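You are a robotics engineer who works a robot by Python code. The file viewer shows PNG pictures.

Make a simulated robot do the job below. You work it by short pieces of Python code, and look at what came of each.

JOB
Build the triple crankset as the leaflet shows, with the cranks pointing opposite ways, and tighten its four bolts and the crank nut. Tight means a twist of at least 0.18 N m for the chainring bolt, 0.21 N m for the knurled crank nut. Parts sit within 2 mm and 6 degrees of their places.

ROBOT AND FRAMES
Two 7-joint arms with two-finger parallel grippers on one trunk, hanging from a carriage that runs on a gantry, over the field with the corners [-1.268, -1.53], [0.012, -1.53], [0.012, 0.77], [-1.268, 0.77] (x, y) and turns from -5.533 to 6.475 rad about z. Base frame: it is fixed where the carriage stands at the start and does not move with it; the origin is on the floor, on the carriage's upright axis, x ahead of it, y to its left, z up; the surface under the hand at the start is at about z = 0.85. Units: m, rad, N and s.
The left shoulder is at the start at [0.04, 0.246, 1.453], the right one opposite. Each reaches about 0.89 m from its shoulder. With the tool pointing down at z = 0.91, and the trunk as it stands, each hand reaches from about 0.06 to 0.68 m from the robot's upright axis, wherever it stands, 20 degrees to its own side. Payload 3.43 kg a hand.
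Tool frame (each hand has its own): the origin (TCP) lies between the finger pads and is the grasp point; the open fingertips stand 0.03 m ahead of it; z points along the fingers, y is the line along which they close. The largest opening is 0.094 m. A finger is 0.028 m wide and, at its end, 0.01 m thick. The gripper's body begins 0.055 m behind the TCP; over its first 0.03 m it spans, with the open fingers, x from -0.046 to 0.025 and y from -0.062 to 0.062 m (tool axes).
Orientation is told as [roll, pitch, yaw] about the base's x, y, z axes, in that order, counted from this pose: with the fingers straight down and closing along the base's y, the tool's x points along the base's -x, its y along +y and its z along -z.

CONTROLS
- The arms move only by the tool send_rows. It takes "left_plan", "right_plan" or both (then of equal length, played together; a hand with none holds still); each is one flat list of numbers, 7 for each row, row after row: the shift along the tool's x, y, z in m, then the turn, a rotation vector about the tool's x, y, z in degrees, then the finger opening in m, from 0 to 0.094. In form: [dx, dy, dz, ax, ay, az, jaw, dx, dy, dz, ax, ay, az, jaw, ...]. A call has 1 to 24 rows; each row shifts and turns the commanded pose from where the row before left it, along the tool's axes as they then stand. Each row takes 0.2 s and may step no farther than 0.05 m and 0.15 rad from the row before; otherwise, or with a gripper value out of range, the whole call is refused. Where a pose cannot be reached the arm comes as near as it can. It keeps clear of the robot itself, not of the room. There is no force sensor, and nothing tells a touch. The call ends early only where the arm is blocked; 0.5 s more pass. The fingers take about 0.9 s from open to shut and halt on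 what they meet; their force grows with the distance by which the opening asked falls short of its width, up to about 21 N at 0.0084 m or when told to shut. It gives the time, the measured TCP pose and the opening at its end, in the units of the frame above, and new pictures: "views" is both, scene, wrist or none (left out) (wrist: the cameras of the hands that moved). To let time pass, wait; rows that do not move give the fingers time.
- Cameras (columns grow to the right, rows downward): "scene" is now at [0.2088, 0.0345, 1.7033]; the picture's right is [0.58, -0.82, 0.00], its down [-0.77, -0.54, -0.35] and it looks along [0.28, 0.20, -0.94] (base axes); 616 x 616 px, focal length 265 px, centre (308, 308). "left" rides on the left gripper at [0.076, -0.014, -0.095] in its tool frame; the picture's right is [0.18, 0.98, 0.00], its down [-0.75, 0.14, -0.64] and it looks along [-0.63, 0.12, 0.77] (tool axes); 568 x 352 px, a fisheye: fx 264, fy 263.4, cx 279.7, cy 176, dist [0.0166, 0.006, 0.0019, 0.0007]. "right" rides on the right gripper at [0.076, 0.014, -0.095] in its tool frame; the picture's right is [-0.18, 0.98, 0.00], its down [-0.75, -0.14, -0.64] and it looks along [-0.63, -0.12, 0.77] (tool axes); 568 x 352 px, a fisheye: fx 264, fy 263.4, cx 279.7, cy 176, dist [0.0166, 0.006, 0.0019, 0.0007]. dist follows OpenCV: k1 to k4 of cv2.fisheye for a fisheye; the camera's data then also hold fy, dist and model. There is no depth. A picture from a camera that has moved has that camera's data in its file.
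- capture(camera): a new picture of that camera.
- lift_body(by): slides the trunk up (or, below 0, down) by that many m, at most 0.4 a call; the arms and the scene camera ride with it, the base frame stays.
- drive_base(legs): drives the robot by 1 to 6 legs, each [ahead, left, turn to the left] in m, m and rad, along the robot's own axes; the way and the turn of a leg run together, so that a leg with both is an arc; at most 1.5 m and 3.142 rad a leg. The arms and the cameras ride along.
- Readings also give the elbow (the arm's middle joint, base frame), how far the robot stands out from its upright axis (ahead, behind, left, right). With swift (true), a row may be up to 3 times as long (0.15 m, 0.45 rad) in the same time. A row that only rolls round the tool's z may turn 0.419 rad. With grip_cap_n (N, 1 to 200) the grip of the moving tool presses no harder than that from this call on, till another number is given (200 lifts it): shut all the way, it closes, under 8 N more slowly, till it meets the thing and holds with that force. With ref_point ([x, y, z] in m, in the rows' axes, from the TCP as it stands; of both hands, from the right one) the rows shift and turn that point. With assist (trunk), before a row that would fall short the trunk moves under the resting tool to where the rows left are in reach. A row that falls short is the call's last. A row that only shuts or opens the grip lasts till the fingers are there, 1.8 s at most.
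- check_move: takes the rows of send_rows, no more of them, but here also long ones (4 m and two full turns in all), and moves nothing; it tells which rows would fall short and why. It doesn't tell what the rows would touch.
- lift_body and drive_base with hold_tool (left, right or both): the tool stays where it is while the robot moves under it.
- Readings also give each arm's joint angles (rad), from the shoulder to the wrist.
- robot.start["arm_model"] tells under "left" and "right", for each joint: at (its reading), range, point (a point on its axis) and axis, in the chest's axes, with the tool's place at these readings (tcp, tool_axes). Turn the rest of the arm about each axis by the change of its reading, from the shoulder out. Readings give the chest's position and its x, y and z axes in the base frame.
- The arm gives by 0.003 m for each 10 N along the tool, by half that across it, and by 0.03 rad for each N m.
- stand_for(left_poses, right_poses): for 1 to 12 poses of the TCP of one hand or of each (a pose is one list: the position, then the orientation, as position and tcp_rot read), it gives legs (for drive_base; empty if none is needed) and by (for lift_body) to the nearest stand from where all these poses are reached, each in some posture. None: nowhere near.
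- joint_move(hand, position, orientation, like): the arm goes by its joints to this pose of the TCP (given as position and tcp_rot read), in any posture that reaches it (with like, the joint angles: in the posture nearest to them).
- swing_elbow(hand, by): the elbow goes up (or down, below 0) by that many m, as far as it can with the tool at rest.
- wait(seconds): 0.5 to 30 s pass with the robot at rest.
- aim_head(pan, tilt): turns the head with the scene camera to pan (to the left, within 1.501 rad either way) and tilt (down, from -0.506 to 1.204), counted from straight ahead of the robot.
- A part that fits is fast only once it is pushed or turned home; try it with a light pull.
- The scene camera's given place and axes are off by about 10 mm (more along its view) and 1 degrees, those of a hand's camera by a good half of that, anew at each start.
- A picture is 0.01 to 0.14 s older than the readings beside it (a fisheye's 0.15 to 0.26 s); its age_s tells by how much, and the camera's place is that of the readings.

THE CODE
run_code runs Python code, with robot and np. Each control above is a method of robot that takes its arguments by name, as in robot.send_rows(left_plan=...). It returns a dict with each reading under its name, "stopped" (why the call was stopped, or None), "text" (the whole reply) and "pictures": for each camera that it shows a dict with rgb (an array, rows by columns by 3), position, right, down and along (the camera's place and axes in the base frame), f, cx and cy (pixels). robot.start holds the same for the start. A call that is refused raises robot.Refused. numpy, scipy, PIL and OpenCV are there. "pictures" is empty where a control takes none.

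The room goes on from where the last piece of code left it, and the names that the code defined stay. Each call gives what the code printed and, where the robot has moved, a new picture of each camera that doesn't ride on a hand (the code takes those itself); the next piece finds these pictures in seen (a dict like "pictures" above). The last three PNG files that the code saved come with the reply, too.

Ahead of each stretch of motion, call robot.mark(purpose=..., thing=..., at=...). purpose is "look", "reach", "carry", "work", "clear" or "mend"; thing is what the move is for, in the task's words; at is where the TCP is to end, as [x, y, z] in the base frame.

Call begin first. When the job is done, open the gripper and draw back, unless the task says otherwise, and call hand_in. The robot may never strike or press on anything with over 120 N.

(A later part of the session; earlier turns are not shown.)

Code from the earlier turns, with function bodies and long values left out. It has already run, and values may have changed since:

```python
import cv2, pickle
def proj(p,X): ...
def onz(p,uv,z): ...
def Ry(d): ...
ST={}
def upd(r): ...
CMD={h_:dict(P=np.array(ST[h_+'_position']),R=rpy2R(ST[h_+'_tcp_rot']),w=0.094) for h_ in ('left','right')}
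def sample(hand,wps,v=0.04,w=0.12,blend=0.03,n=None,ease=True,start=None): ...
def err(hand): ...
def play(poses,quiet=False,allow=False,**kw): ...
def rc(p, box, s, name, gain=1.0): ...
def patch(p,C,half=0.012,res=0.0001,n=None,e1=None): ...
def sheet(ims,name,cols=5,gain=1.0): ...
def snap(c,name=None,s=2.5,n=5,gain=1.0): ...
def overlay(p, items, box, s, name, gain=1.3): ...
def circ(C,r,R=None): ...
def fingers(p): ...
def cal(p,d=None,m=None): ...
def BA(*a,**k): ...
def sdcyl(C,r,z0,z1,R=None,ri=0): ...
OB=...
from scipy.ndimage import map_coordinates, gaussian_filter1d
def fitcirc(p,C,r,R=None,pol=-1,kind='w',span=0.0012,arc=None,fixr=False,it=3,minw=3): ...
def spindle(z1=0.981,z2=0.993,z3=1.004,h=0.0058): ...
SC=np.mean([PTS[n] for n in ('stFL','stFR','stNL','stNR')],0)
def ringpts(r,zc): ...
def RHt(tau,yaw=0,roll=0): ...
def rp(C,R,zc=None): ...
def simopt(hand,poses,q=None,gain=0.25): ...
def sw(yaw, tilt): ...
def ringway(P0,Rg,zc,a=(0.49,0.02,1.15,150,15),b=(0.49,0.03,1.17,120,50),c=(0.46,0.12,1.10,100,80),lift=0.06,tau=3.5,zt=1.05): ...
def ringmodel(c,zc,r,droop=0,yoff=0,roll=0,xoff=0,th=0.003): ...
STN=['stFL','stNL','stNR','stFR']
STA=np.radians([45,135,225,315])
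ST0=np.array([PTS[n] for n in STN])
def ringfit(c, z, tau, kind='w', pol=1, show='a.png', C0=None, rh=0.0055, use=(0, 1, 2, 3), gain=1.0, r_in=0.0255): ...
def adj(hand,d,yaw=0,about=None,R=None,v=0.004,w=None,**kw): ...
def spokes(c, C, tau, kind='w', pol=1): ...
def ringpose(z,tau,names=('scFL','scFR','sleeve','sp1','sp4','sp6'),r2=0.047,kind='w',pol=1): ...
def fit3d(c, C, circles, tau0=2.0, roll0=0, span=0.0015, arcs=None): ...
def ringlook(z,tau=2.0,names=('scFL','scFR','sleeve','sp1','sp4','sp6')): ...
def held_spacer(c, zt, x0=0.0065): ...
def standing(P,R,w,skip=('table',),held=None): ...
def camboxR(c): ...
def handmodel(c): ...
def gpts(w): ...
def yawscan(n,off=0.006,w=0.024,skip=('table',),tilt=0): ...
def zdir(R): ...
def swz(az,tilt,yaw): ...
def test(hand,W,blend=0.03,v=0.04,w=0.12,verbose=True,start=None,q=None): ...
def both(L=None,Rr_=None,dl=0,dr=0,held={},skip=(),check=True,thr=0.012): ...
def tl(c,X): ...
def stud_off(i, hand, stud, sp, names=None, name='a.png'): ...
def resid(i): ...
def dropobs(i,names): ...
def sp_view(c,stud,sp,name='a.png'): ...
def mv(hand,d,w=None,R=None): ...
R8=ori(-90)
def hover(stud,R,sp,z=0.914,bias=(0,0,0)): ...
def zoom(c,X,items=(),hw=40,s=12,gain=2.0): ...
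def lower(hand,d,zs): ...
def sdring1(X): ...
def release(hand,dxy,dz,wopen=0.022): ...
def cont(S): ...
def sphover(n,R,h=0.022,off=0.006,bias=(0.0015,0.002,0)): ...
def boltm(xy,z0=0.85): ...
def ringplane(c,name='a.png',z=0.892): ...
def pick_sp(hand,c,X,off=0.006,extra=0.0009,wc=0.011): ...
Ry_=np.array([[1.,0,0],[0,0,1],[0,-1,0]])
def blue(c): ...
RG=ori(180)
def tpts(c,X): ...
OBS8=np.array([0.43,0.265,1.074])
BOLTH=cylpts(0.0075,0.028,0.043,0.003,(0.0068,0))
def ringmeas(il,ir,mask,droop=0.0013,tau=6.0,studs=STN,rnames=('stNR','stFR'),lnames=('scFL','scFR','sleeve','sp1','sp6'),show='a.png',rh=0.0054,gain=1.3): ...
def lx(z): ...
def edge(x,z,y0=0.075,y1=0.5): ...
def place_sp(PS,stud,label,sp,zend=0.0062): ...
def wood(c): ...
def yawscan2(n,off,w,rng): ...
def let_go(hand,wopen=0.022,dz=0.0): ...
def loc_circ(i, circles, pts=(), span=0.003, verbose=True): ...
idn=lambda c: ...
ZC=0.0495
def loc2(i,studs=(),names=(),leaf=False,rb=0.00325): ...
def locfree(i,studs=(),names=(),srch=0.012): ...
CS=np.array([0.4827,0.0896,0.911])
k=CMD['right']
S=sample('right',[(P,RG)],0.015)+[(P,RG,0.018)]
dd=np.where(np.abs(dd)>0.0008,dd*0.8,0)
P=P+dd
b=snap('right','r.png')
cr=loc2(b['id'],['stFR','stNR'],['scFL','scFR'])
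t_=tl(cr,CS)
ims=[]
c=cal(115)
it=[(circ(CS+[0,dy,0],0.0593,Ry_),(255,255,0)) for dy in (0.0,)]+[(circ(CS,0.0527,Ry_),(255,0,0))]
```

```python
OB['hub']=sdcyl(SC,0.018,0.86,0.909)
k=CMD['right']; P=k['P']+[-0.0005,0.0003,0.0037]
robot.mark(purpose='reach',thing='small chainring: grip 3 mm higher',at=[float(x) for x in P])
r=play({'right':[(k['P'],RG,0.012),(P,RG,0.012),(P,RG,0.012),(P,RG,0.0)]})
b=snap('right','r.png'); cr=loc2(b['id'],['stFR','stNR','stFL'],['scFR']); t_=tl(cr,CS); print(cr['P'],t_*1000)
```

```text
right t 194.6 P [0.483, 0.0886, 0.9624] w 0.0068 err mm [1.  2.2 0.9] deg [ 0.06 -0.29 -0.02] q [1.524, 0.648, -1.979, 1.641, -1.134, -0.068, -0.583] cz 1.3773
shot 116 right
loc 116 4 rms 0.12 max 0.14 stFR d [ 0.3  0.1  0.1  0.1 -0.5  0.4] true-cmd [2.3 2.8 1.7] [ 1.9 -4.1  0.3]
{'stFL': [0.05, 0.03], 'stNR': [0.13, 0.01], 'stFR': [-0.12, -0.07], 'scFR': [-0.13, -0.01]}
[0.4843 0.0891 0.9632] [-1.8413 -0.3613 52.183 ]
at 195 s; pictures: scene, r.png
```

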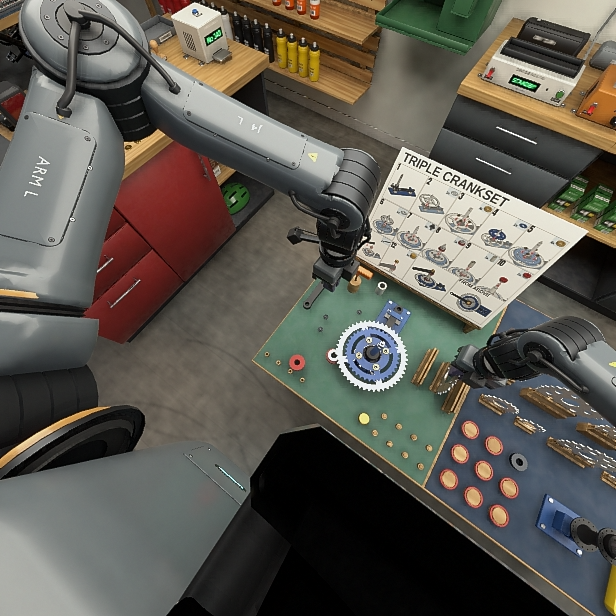

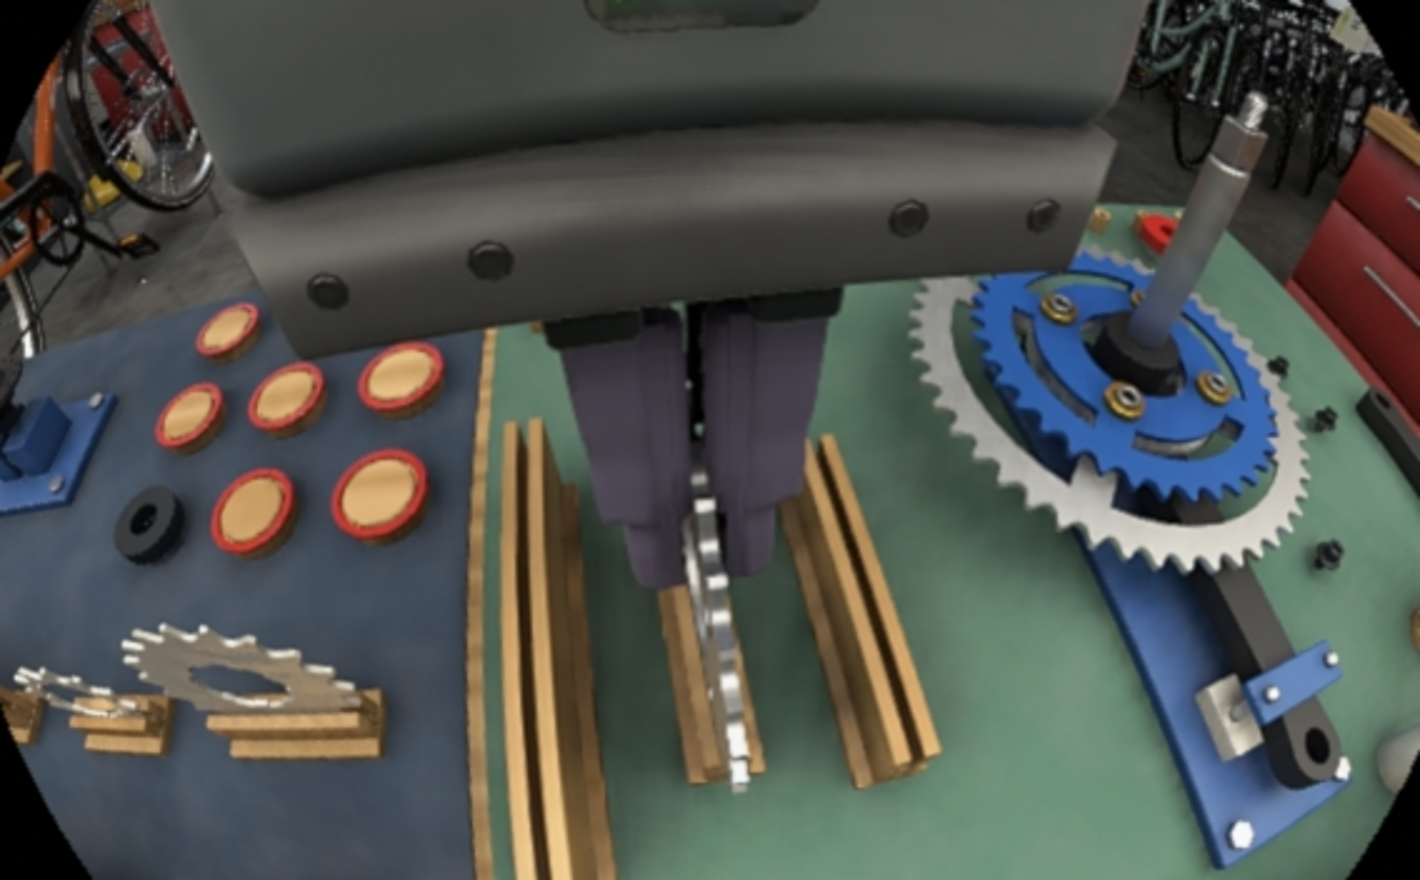

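```python
ZC=0.052; XC=-0.0018; OB.pop('ringS'); k=CMD['right']
Rend=RHt(8); Pend=np.array([SC[0]-0.0005,SC[1]-0.002,1.043])-Rend@[XC,0,ZC]
W=[(k['P']+[0,-0.001,0.062],RG),((0.485,0.07,1.075),sw(157,15)),((0.48,0.07,1.105),sw(130,47)),((0.435,0.155,1.085),sw(110,73)),(Pend,Rend)]
lift=[(k['P']+[0,0,z],RG,0.0) for z in (0.007,0.021,0.040)]
SR=lift+sample('right',W,0.035,0.12,0.035,start=cont(lift),ease=True); print(len(SR)); test('right',W,0.035)
HR=ringpts(0.0593,ZC)+[XC,0,0]
PS=both(None,SR,held={'right':HR},skip=('table',),thr=0.02)
```

```text
24
q 21 end [ 0.43  0.25 -1.82  1.99  1.9  -0.46 -1.75] minmarg -0.43 at 20 maxstep 0.45 J7 [-1.75 -0.06]
o 21 end [-0.25  0.18 -1.12  2.09  1.14 -0.12 -1.86] minmarg 0.15 at 15 maxstep 0.40 J7 [-1.86 -0.09]
o.1 21 end [-0.01  0.26 -1.36  2.06  1.41 -0.22 -1.79] minmarg 0.04 at 19 maxstep 0.38 J7 [-1.79 -0.07]
right 24 rows; near: {'rackS': (-0.0079, 'held', 1)}
every row is in reach
at 195 s; pictures: scene
```

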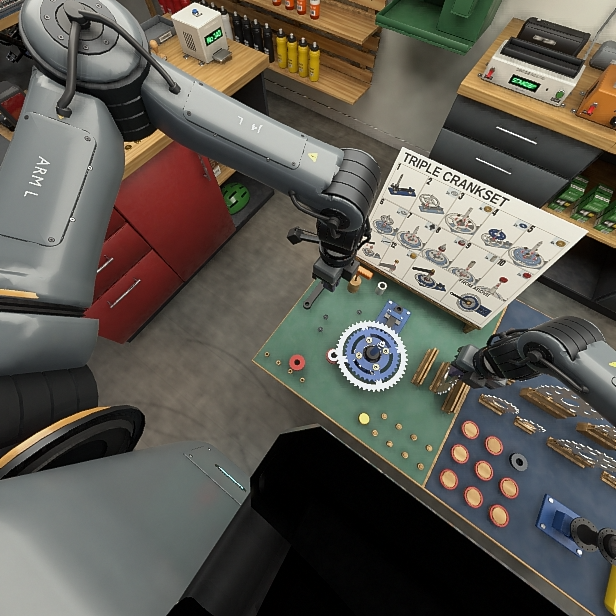

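```python
robot.mark(purpose='carry',thing='small chainring over the spindle',at=[float(x) for x in Pend])
r=play(PS)
b=snap('right','r.png')
cr=loc2(b['id'],['stNL','stNR','stFR'],['scNL','scNR'],leaf=True); print(cr['P'], np.round((cr['P']+cr['R']@[XC,0,ZC]-SC)*1000,1))
it=lambda c:[(c['P']+circ([XC,dy,ZC],0.0593,Ry_)@c['R'].T,(255,255,0)) for dy in (-0.0015,0.0015)]
sheet([overlay(cal(i),it(cal(i)),(640,440,800,820),6,None,1.2) for i in (116,b['id'])],'a.png',2)
```

```text
right t 200.0 P [0.3656, 0.2822, 1.0521] w 0.0068 err mm [0.3 2.  1.9] deg [ 0.29 -0.05  0.24] q [0.021, 0.264, -1.389, 2.047, 1.44, -0.239, -1.777] cz 1.3741
shot 117 right
loc 117 28 rms 0.30 max 1.33 scNL d [ 0.7 -1.  -1.7 -0.4  3.6  0.3] true-cmd [ 1.2  1.4 -0.1] [4.8 3.5 4.4]
{'stNL': [-0.26, 0.01], 'stNR': [-0.11, -0.12], 'stFR': [0.01, 0.05], 'scNL': [1.28, -0.37], 'scNR': [-0.3, -0.19]}
[0.3665 0.2816 1.0502] [  0.6  -0.3 135.8]
at 200 s; pictures: scene, r.png, a.png
```

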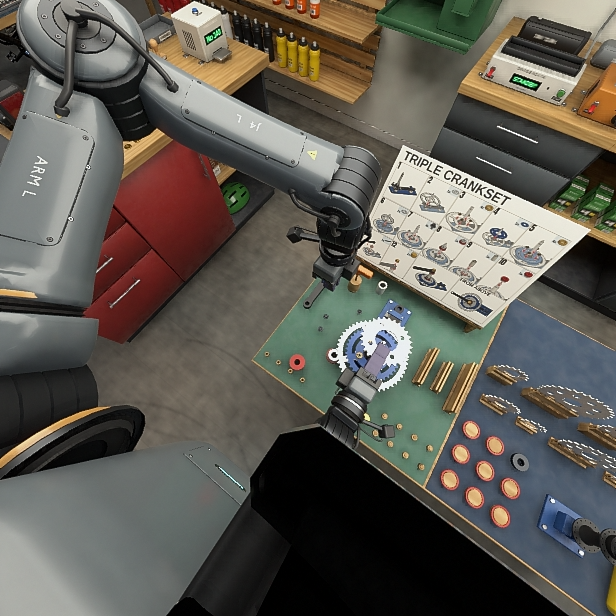

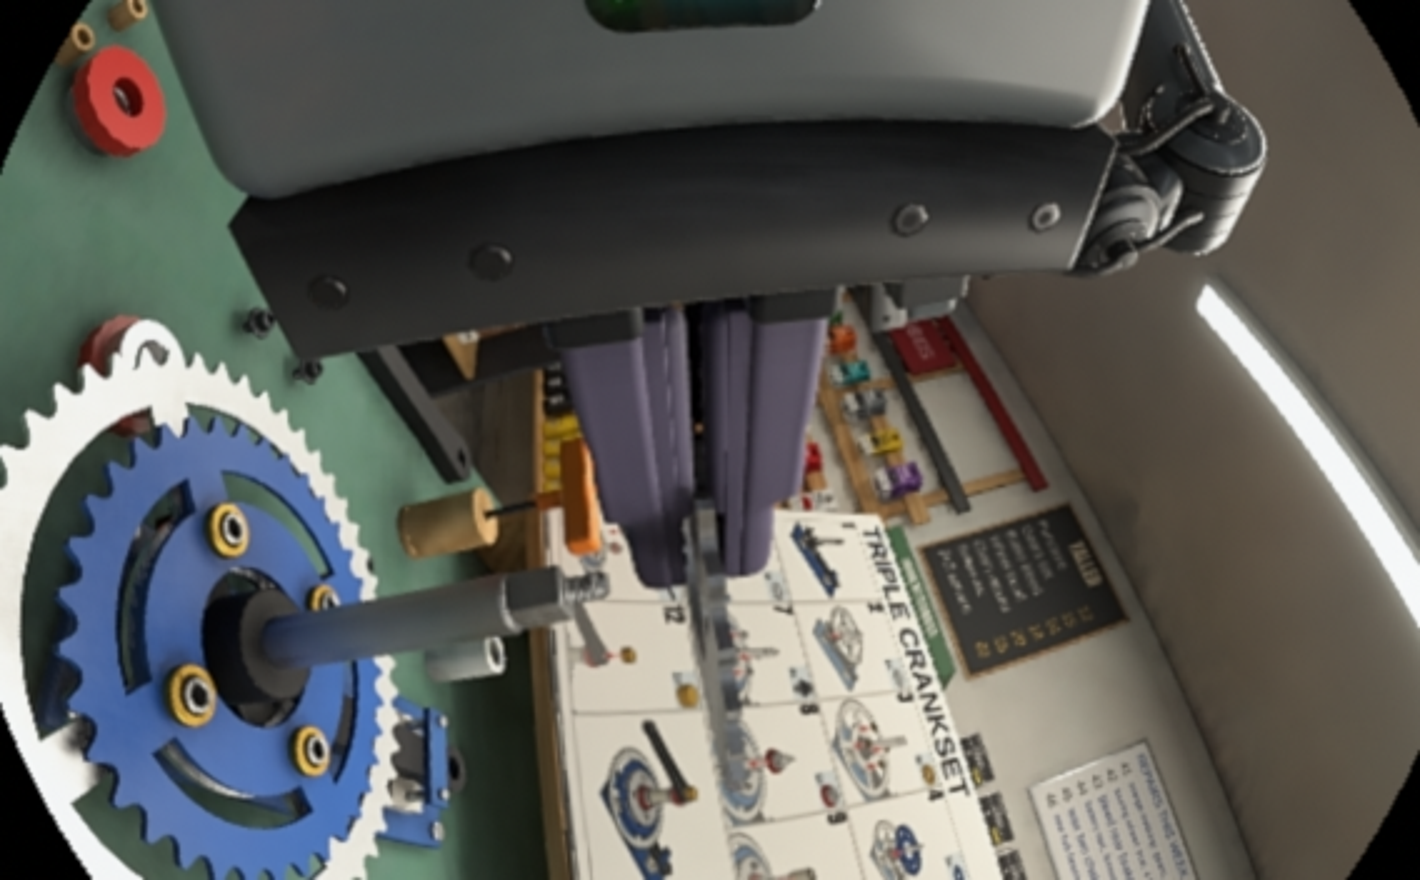

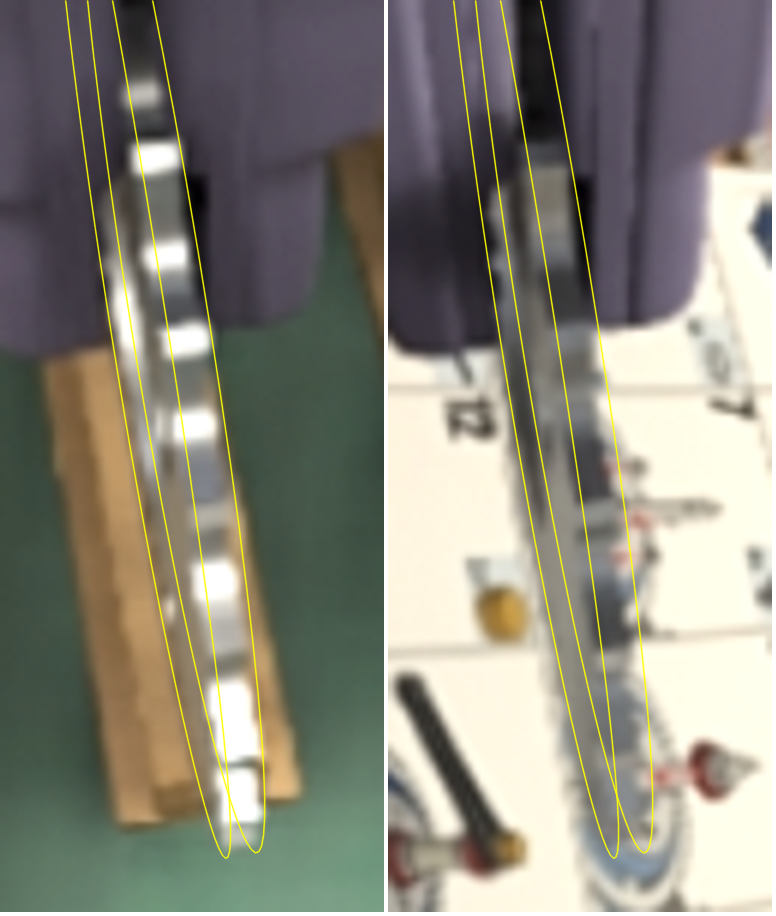

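```python
R9=RHt(9.0); Plow=np.array([SC[0]-0.0005,SC[1]-0.0018,0.9168])-R9@[XC,0.0012,ZC]
SR=sample('right',[(Plow+[0,0,0.03],R9),(Plow,R9)],0.02,0.1,0.01)
SL=sample('left',[(OBS8+[0.003,0.03,0.012],R8),(OBS8,R8)],0.035,0.1,0.03)
PS=both(SL,SR,dl=2,held={'right':HR,'left':BOLTH},skip=('table',),thr=0.008)
robot.mark(purpose='carry',thing='small chainring down to the studs',at=[float(x) for x in Plow])
r=play(PS); r=upd(robot.wait(seconds=0.5))
b=snap('right','r.png'); a=snap('left','l.png')
```

```text
left 9 rows; near: {}
right 9 rows; near: {'hub': (0.0061, 'tip', 9), 'stFL': (0.0049, 'held', 8), 'stFR': (0.0049, 'held', 8), 'stNR': (0.0057, 'tip', 9)}
every row is in reach
left t 202.2 P [0.4325, 0.2654, 1.0737] w 0.008 err mm [ 2.5  0.4 -0.3] deg [0.11 0.06 0.39] q [1.78, 0.003, -1.932, 1.6, -1.208, 0.201, 1.599] cz 1.3744
right t 202.2 P [0.366, 0.281, 0.9291] w 0.0068 err mm [0.3 0.6 3. ] deg [0.23 0.04 0.24] q [-0.147, 0.206, -1.182, 1.669, 1.182, -0.047, -1.45] cz 1.3744
shot 118 right
shot 119 left
at 203 s; pictures: scene, r.png, l.png
```

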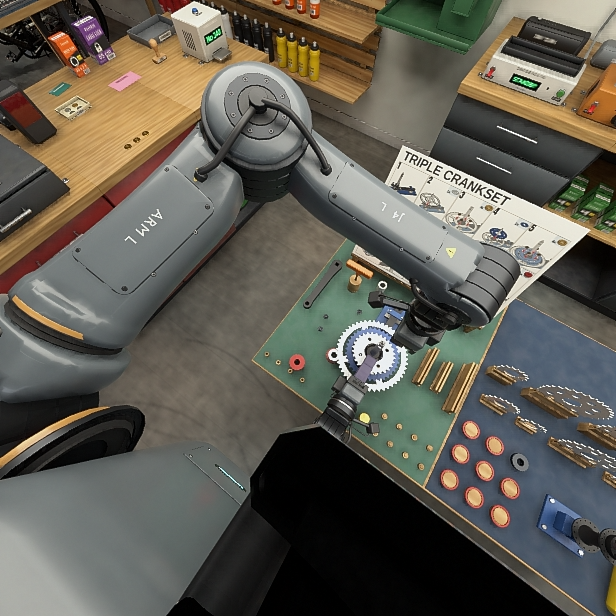

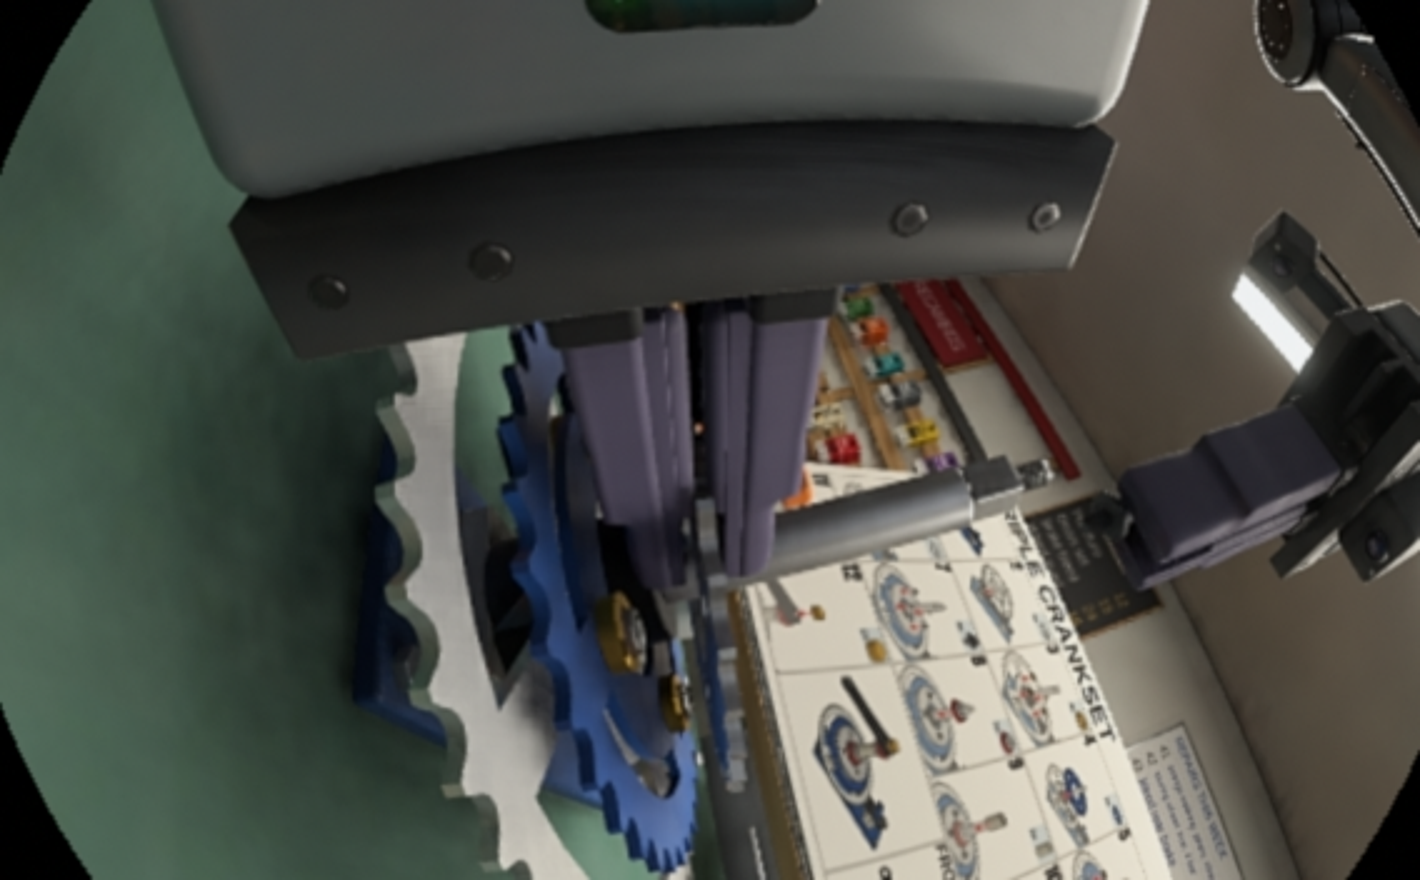

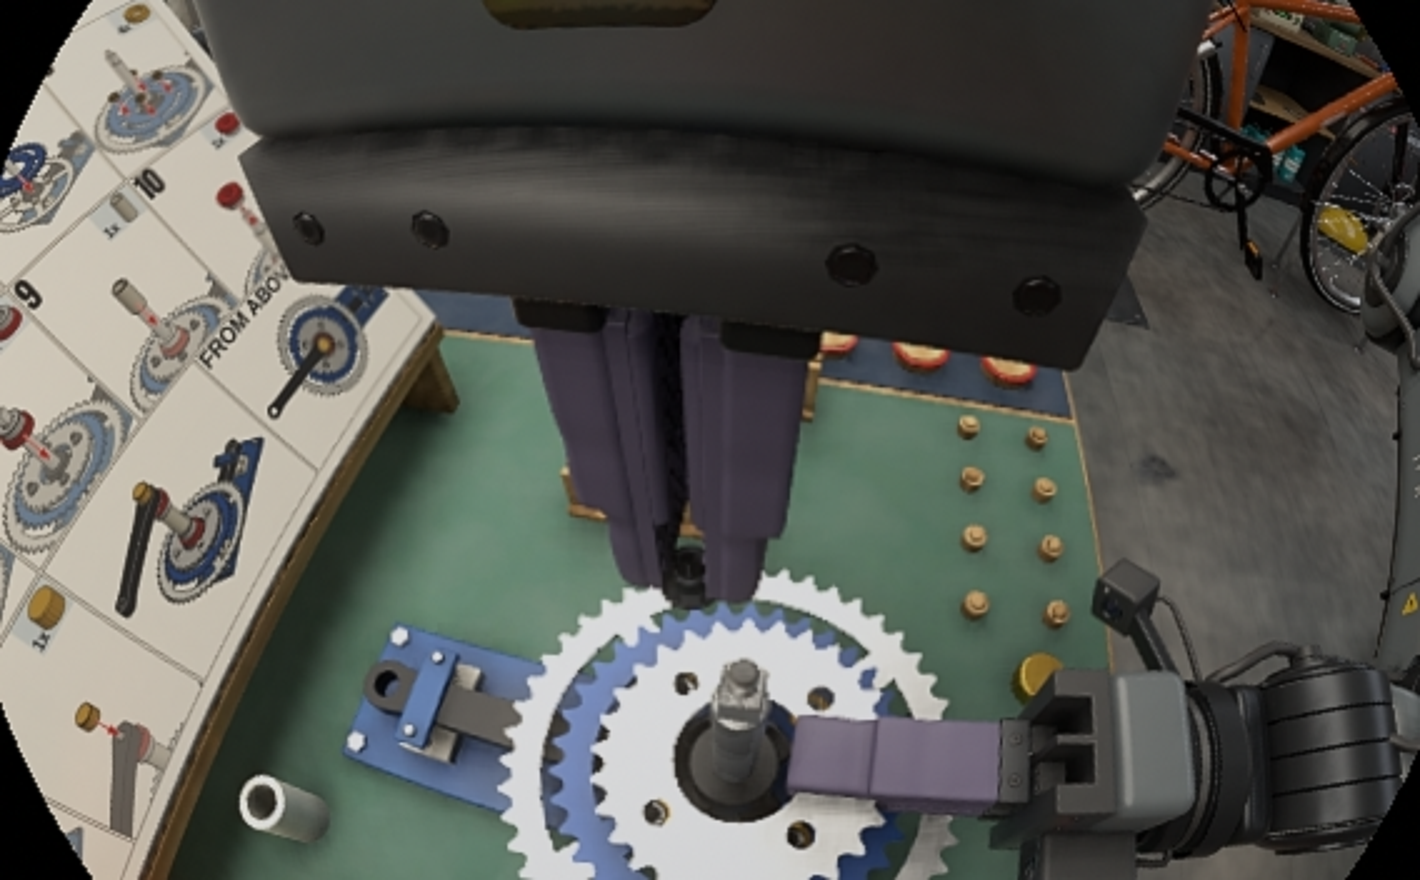

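```python
def notblue(c):
    q=dict(c); im=c['rgb'].astype(np.float32); g=np.clip(im[...,2],0,255); q['rgb']=np.repeat(g[...,None],3,2).astype(np.uint8); return q
def ringmeas2(il,ir,tau=10.0,droop=0.0012,rh=0.0053):
    cr=loc2(ir,[],[],leaf=True); Cr=cr['P']+cr['R']@[XC,droop,ZC]; print('from right cam: mid',np.round(Cr,4),'off',np.round((Cr-SC)*1000,2),'tau',round(np.degrees(np.arcsin(-cr['R'][2,2])),2),'roll',round(np.degrees(np.arcsin(-cr['R'][2,0])),2),'yaw',round(np.degrees(np.arctan2(cr['R'][1,2],cr['R'][0,2])),2))
    c=loc2(il,[],['scFL','scFR','sleeve'],leaf=True); m=notblue(c); Rr=Ry(tau); C=np.r_[Cr[:2],Cr[2]+0.0015]
    for it in range(2): f=fitcirc(m,C,0.0256,Rr,1,'w',0.003 if it==0 else 0.001,arc=(-110,125)); C=f[0]
    print('centre hole',np.round((f[0]-SC)*1000,2),round(f[1]*1000,2),round(f[2]*1000,2))
    H=[];ims=[];raw=[]
    for k in range(4):
        X=C+Rr@np.array([0.038*np.cos(STA[k]),0.038*np.sin(STA[k]),0])
        f=fitcirc(m,X,rh,Rr,1,'w',0.001,fixr=True); f=fitcirc(m,f[0],rh,Rr,1,'w',0.0006,fixr=True); H.append(f[0])
        print(STN[k],'hole-stud',np.round((f[0]-ST0[k])*1000,2),'from centre',np.round((X-ST0[k])*1000,2),'e %.2f'%(f[2]*1000))
        im=patch(c,ST0[k],0.009,0.00006).copy(); raw.append(im.copy())
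        for XX,col in ((circ(f[0],f[1],Rr),(255,0,0)),(circ(ST0[k],0.0048),(0,255,0)),(circ(ST0[k],0.0032),(0,255,0))):
            Y=onz(c,proj(c,XX),ST0[k][2])-ST0[k]; cv2.polylines(im,[np.round((np.c_[-Y[:,1],-Y[:,0]]/0.00006+150)*16).astype(np.int32)],False,col,1,cv2.LINE_AA,4)
        ims.append(im)
    H=np.array(H); a_=H[:,:2]-H[:,:2].mean(0); b_=ST0[:,:2]-ST0[:,:2].mean(0)
    yaw=np.degrees(np.arctan2((b_[:,0]*a_[:,1]-b_[:,1]*a_[:,0]).sum(),(a_*b_).sum())); sc=np.linalg.norm(a_)/np.linalg.norm(b_)/(1+np.cos(np.radians(tau)))*2
    # turn from the teeth
    t=np.radians(np.arange(-130,100,0.25)); best=[]
    X=C+(np.c_[np.cos(t),np.sin(t),0*t]*0.0562)@Rr.T; uv=proj(c,X); ok=uv[:,1]>1; v=map_coordinates(c['rgb'][...,0].astype(float),[uv[ok,1],uv[ok,0]],order=1); v-=v.mean()
    sp_={N:(v*np.exp(-1j*N*t[ok])).sum() for N in range(24,33)}; N=max(sp_,key=lambda n:abs(sp_[n])); print('teeth',N,'phase deg %.2f'%(-np.degrees(np.angle(sp_[N]))/N),'(pitch %.2f)'%(360/N))
    off=H.mean(0)-ST0.mean(0); print('offset mm',np.round(off*1000,2),'yaw %.2f'%yaw,'scale %.4f'%sc)
    sheet(ims+raw,'a.png',4); return off,yaw,H,c,cr,C
off,yaw,H,cl,cr,Cc=ringmeas2(119,118)
```

```text
loc 118 27 rms 0.12 max 0.45 L48 d [-1.7 -0.4 -1.  -0.5 -1.  -0.6] true-cmd [-0.6  1.6  1.3] [ 4.4 -0.5  3.3]
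{}
from right cam: mid [0.4162 0.284  0.9182] off [-1.1   0.05 11.19] tau 8.97 roll 0.25 yaw 0.23
loc 119 18 rms 0.08 max 0.17 L55 d [ 0.1 -0.3  0.3  0.3 -0.1 -0.6] true-cmd [ 2.4 -1.2 -1. ] [2.  0.8 7. ]
{'scFL': [-0.03, -0.04], 'scFR': [0.04, -0.04], 'sleeve': [-0.01, -0.06]}
centre hole [-1.99 -0.16 12.84] 25.69 0.12
stFL hole-stud [-2.67 -0.21  8.25] from centre [-2.3  -0.21  8.18] e 0.17
stNL hole-stud [-1.73 -0.36 17.53] from centre [-1.66 -0.08 17.52] e 0.15
stNR hole-stud [-1.29 -0.32 17.48] from centre [-1.6  -0.03 17.53] e 0.17
stFR hole-stud [-1.8  -0.23  8.03] from centre [-2.4  -0.33  8.13] e 0.20
teeth 28 phase deg -5.88 (pitch 12.86)
offset mm [-1.87 -0.28 12.82] yaw 0.42 scale 1.0008
at 203 s; pictures: a.png
```

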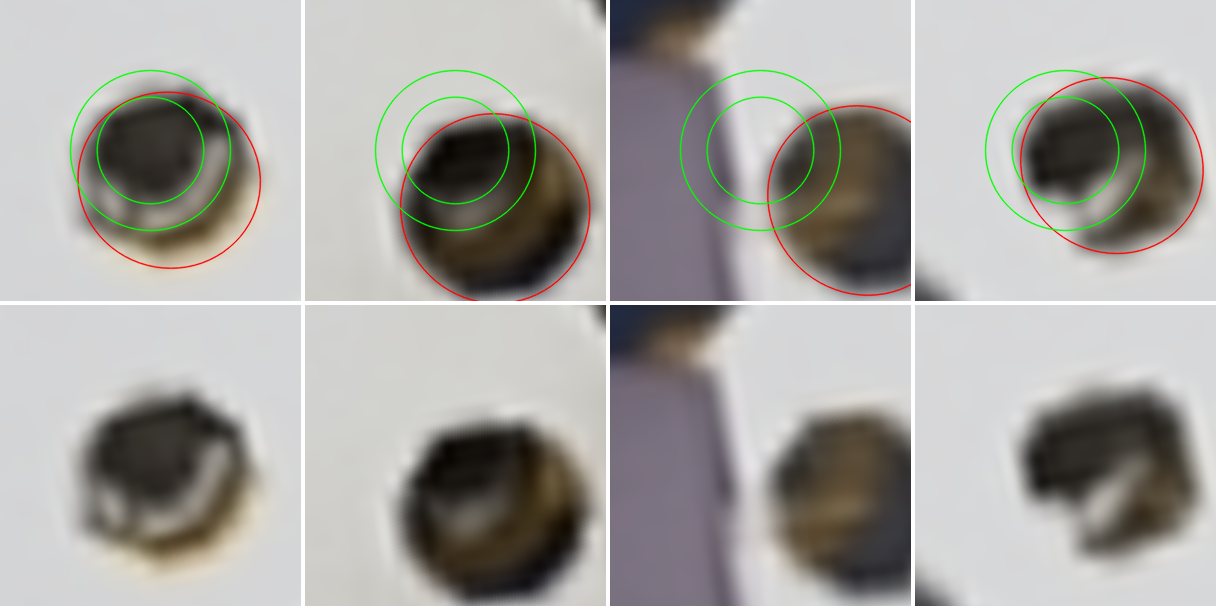

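```python
robot.mark(purpose='carry',thing='small chainring: line the holes up with the studs',at=[float(x) for x in CMD['right']['P']+[0.0023,0.0003,-0.0025]])
adj('right',[2.2,-0.1,-2.5],-0.4); r=upd(robot.wait(seconds=0.5))
b=snap('right'); a=snap('left'); off,yaw,H,cl,cr,Cc=ringmeas2(a['id'],b['id'])
```

```text
right t 203.2 P [0.3699, 0.283, 0.925] w 0.0068 err mm [2.  2.4 1.4] deg [ 0.23 -0.13  0.01] q [-0.143, 0.195, -1.175, 1.653, 1.183, -0.047, -1.447] cz 1.3744
shot 120 right
shot 121 left
loc 120 27 rms 0.18 max 0.74 L48 d [-1.9 -0.1 -0.3  0.7 -1.8 -0.6] true-cmd [0.1 2.3 1.4] [ 4.4 -1.   0.8]
{}
from right cam: mid [0.4192 0.2844 0.9158] off [1.83 0.46 8.81] tau 8.94 roll 0.26 yaw -0.31
loc 121 18 rms 0.08 max 0.18 L55 d [ 0.1 -0.2  0.2  0.5 -0.  -0.7] true-cmd [ 2.4 -1.1 -1. ] [2.4 0.8 6.8]
{'scFL': [0.06, -0.07], 'scFR': [0.04, -0.08], 'sleeve': [-0.02, -0.07]}
centre hole [ 0.39  0.01 10.56] 25.67 0.11
stFL hole-stud [ 0.43 -0.14  5.84] from centre [ 0.08 -0.04  5.9 ] e 0.20
stNL hole-stud [ 0.68 -0.18 15.25] from centre [ 0.72  0.09 15.24] e 0.17
stNR hole-stud [ 0.73  0.1  15.26] from centre [ 0.79  0.14 15.25] e 0.17
stFR hole-stud [-0.04 -0.38  5.86] from centre [-0.01 -0.16  5.85] e 0.19
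teeth 28 phase deg 6.36 (pitch 12.86)
offset mm [ 0.45 -0.15 10.55] yaw -0.23 scale 1.0027
at 204 s; pictures: scene, a.png
```

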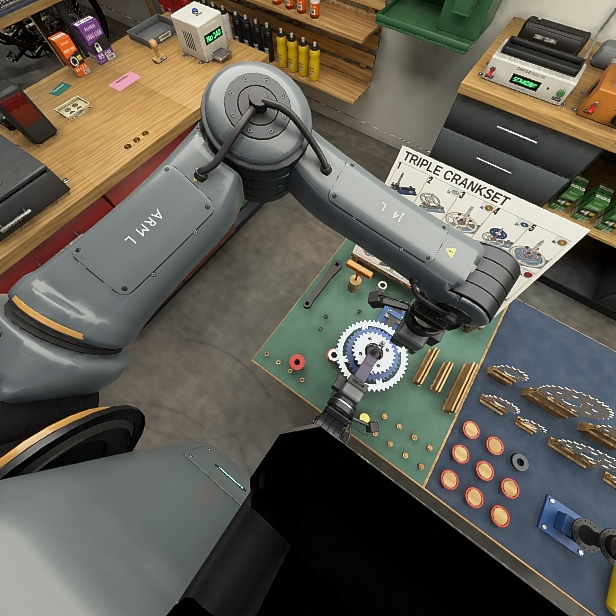

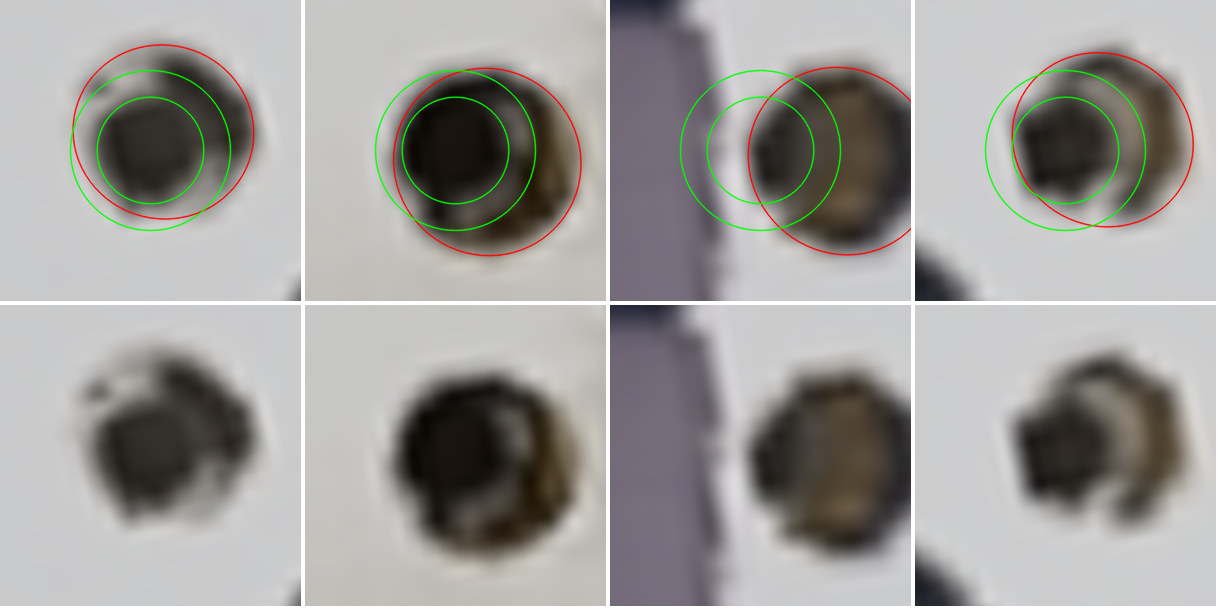

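```python
Rp=lower('right',(0.0004,0.0001),[-0.001,-0.002,-0.003,-0.0041])
robot.mark(purpose='carry',thing='small chainring onto the studs',at=[float(x) for x in Rp[-1][0]])
r=play({'right':Rp}); r=upd(robot.wait(seconds=0.5))
b=snap('right'); a=snap('left'); off,yaw,H,cl,cr,Cc=ringmeas2(a['id'],b['id'])
rc(b,(560,500,800,880),7,'b.png',1.6)
```

```text
right t 204.7 P [0.3688, 0.2815, 0.9211] w 0.0068 err mm [0.5 0.8 1.6] deg [ 0.17 -0.02  0.13] q [-0.143, 0.192, -1.173, 1.635, 1.18, -0.04, -1.435] cz 1.3744
shot 122 right
shot 123 left
loc 122 27 rms 0.16 max 0.67 L48 d [-1.6  0.7 -1.2  0.2 -0.2  1. ] true-cmd [-0.3  2.   1.6] [3.5 0.  1.4]
{}
from right cam: mid [0.4191 0.2843 0.9118] off [1.81 0.32 4.78] tau 9.0 roll 0.2 yaw -0.29
loc 123 18 rms 0.08 max 0.18 L55 d [ 0.1 -0.3  0.2  0.5  0.  -0.7] true-cmd [ 2.4 -1.1 -1. ] [2.3 0.8 6.8]
{'scFL': [0.05, -0.07], 'scFR': [0.04, -0.07], 'sleeve': [-0.02, -0.06]}
centre hole [0.94 0.24 6.43] 25.68 0.14
stFL hole-stud [1.15 0.02 1.68] from centre [0.63 0.19 1.77] e 0.16
stNL hole-stud [ 1.33  0.47 11.1 ] from centre [ 1.27  0.32 11.11] e 0.13
stNR hole-stud [ 1.5   0.27 11.09] from centre [ 1.34  0.37 11.12] e 0.16
stFR hole-stud [ 1.21 -0.27  1.61] from centre [0.54 0.07 1.73] e 0.21
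teeth 28 phase deg 6.39 (pitch 12.86)
offset mm [1.3  0.12 6.37] yaw -0.21 scale 1.0078
at 205 s; pictures: scene, a.png, b.png
```

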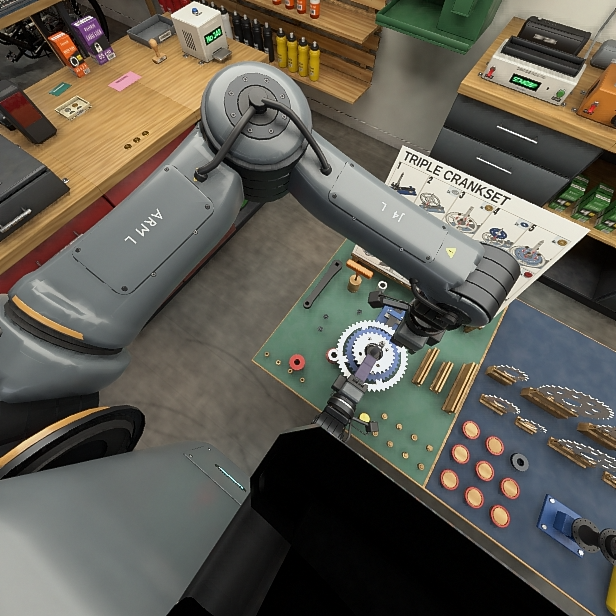

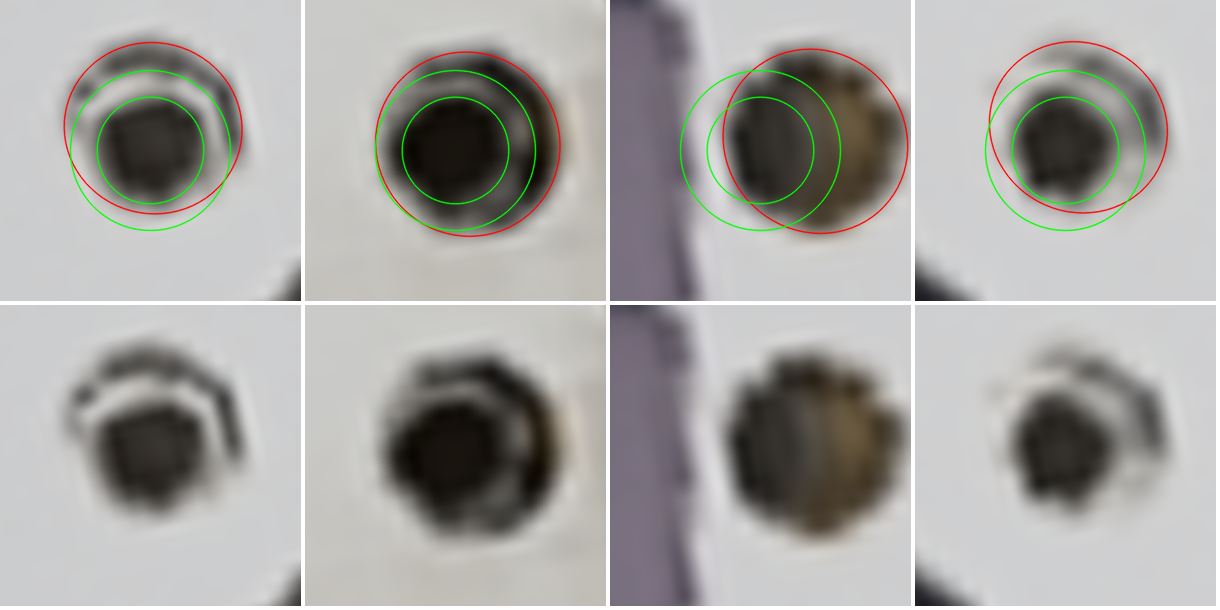

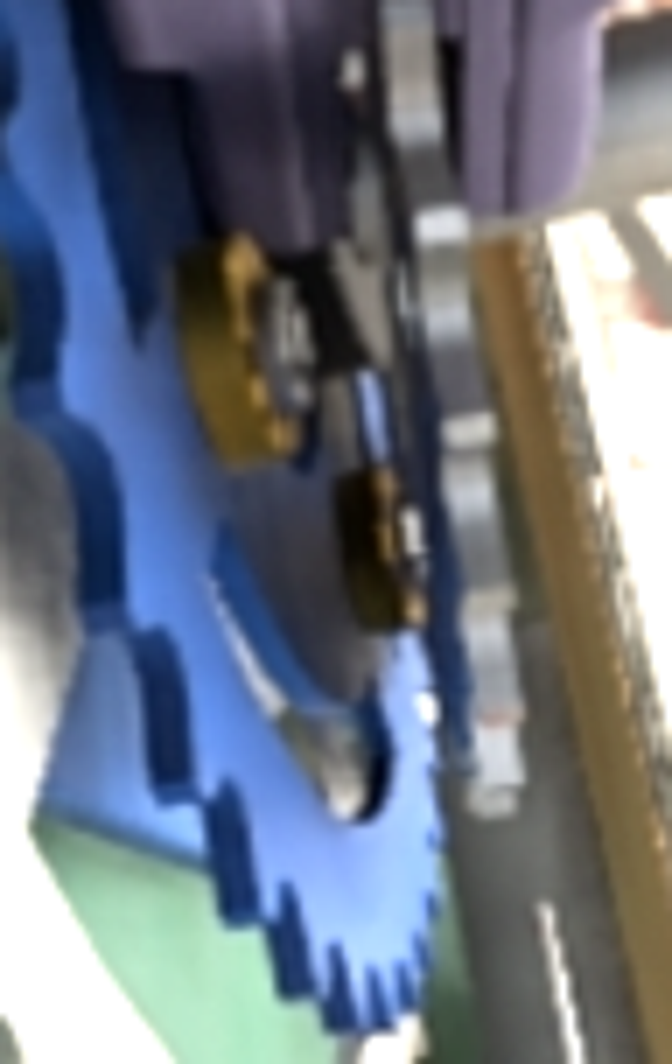

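```python
k=CMD['right']
Rp=[(k['P']+[0,0,0.0008],k['R'],0.0),(k['P']+[0,0,0.0008],k['R'],0.0103)]+[(k['P']+np.array([-a_,0,z])/1000,k['R'],0.0103) for a_,z in ((2,1.8),(6,2.6),(12,3.0),(18,3.0),(24,3.0),(29,2.4),(33,1.6),(36.5,1.2),(40,1.0),(44,1.0),(49,2.0))]
robot.mark(purpose='clear',thing='small chainring',at=[float(x) for x in Rp[-1][0]])
r=play({'right':Rp}); r=upd(robot.wait(seconds=0.5))
b=snap('right','r.png'); a=snap('left','l.png')
rc(b,(560,500,800,880),7,'b.png',1.6)
```

```text
right t 208.2 P [0.3204, 0.2843, 0.923] w 0.011 err mm [1.1 3.6 1.5] deg [0.23 0.04 0.18] q [-0.264, 0.195, -1.178, 1.691, 1.199, 0.058, -1.484] cz 1.3729
shot 124 right
shot 125 left
at 209 s; pictures: scene, r.png, l.png, b.png
```

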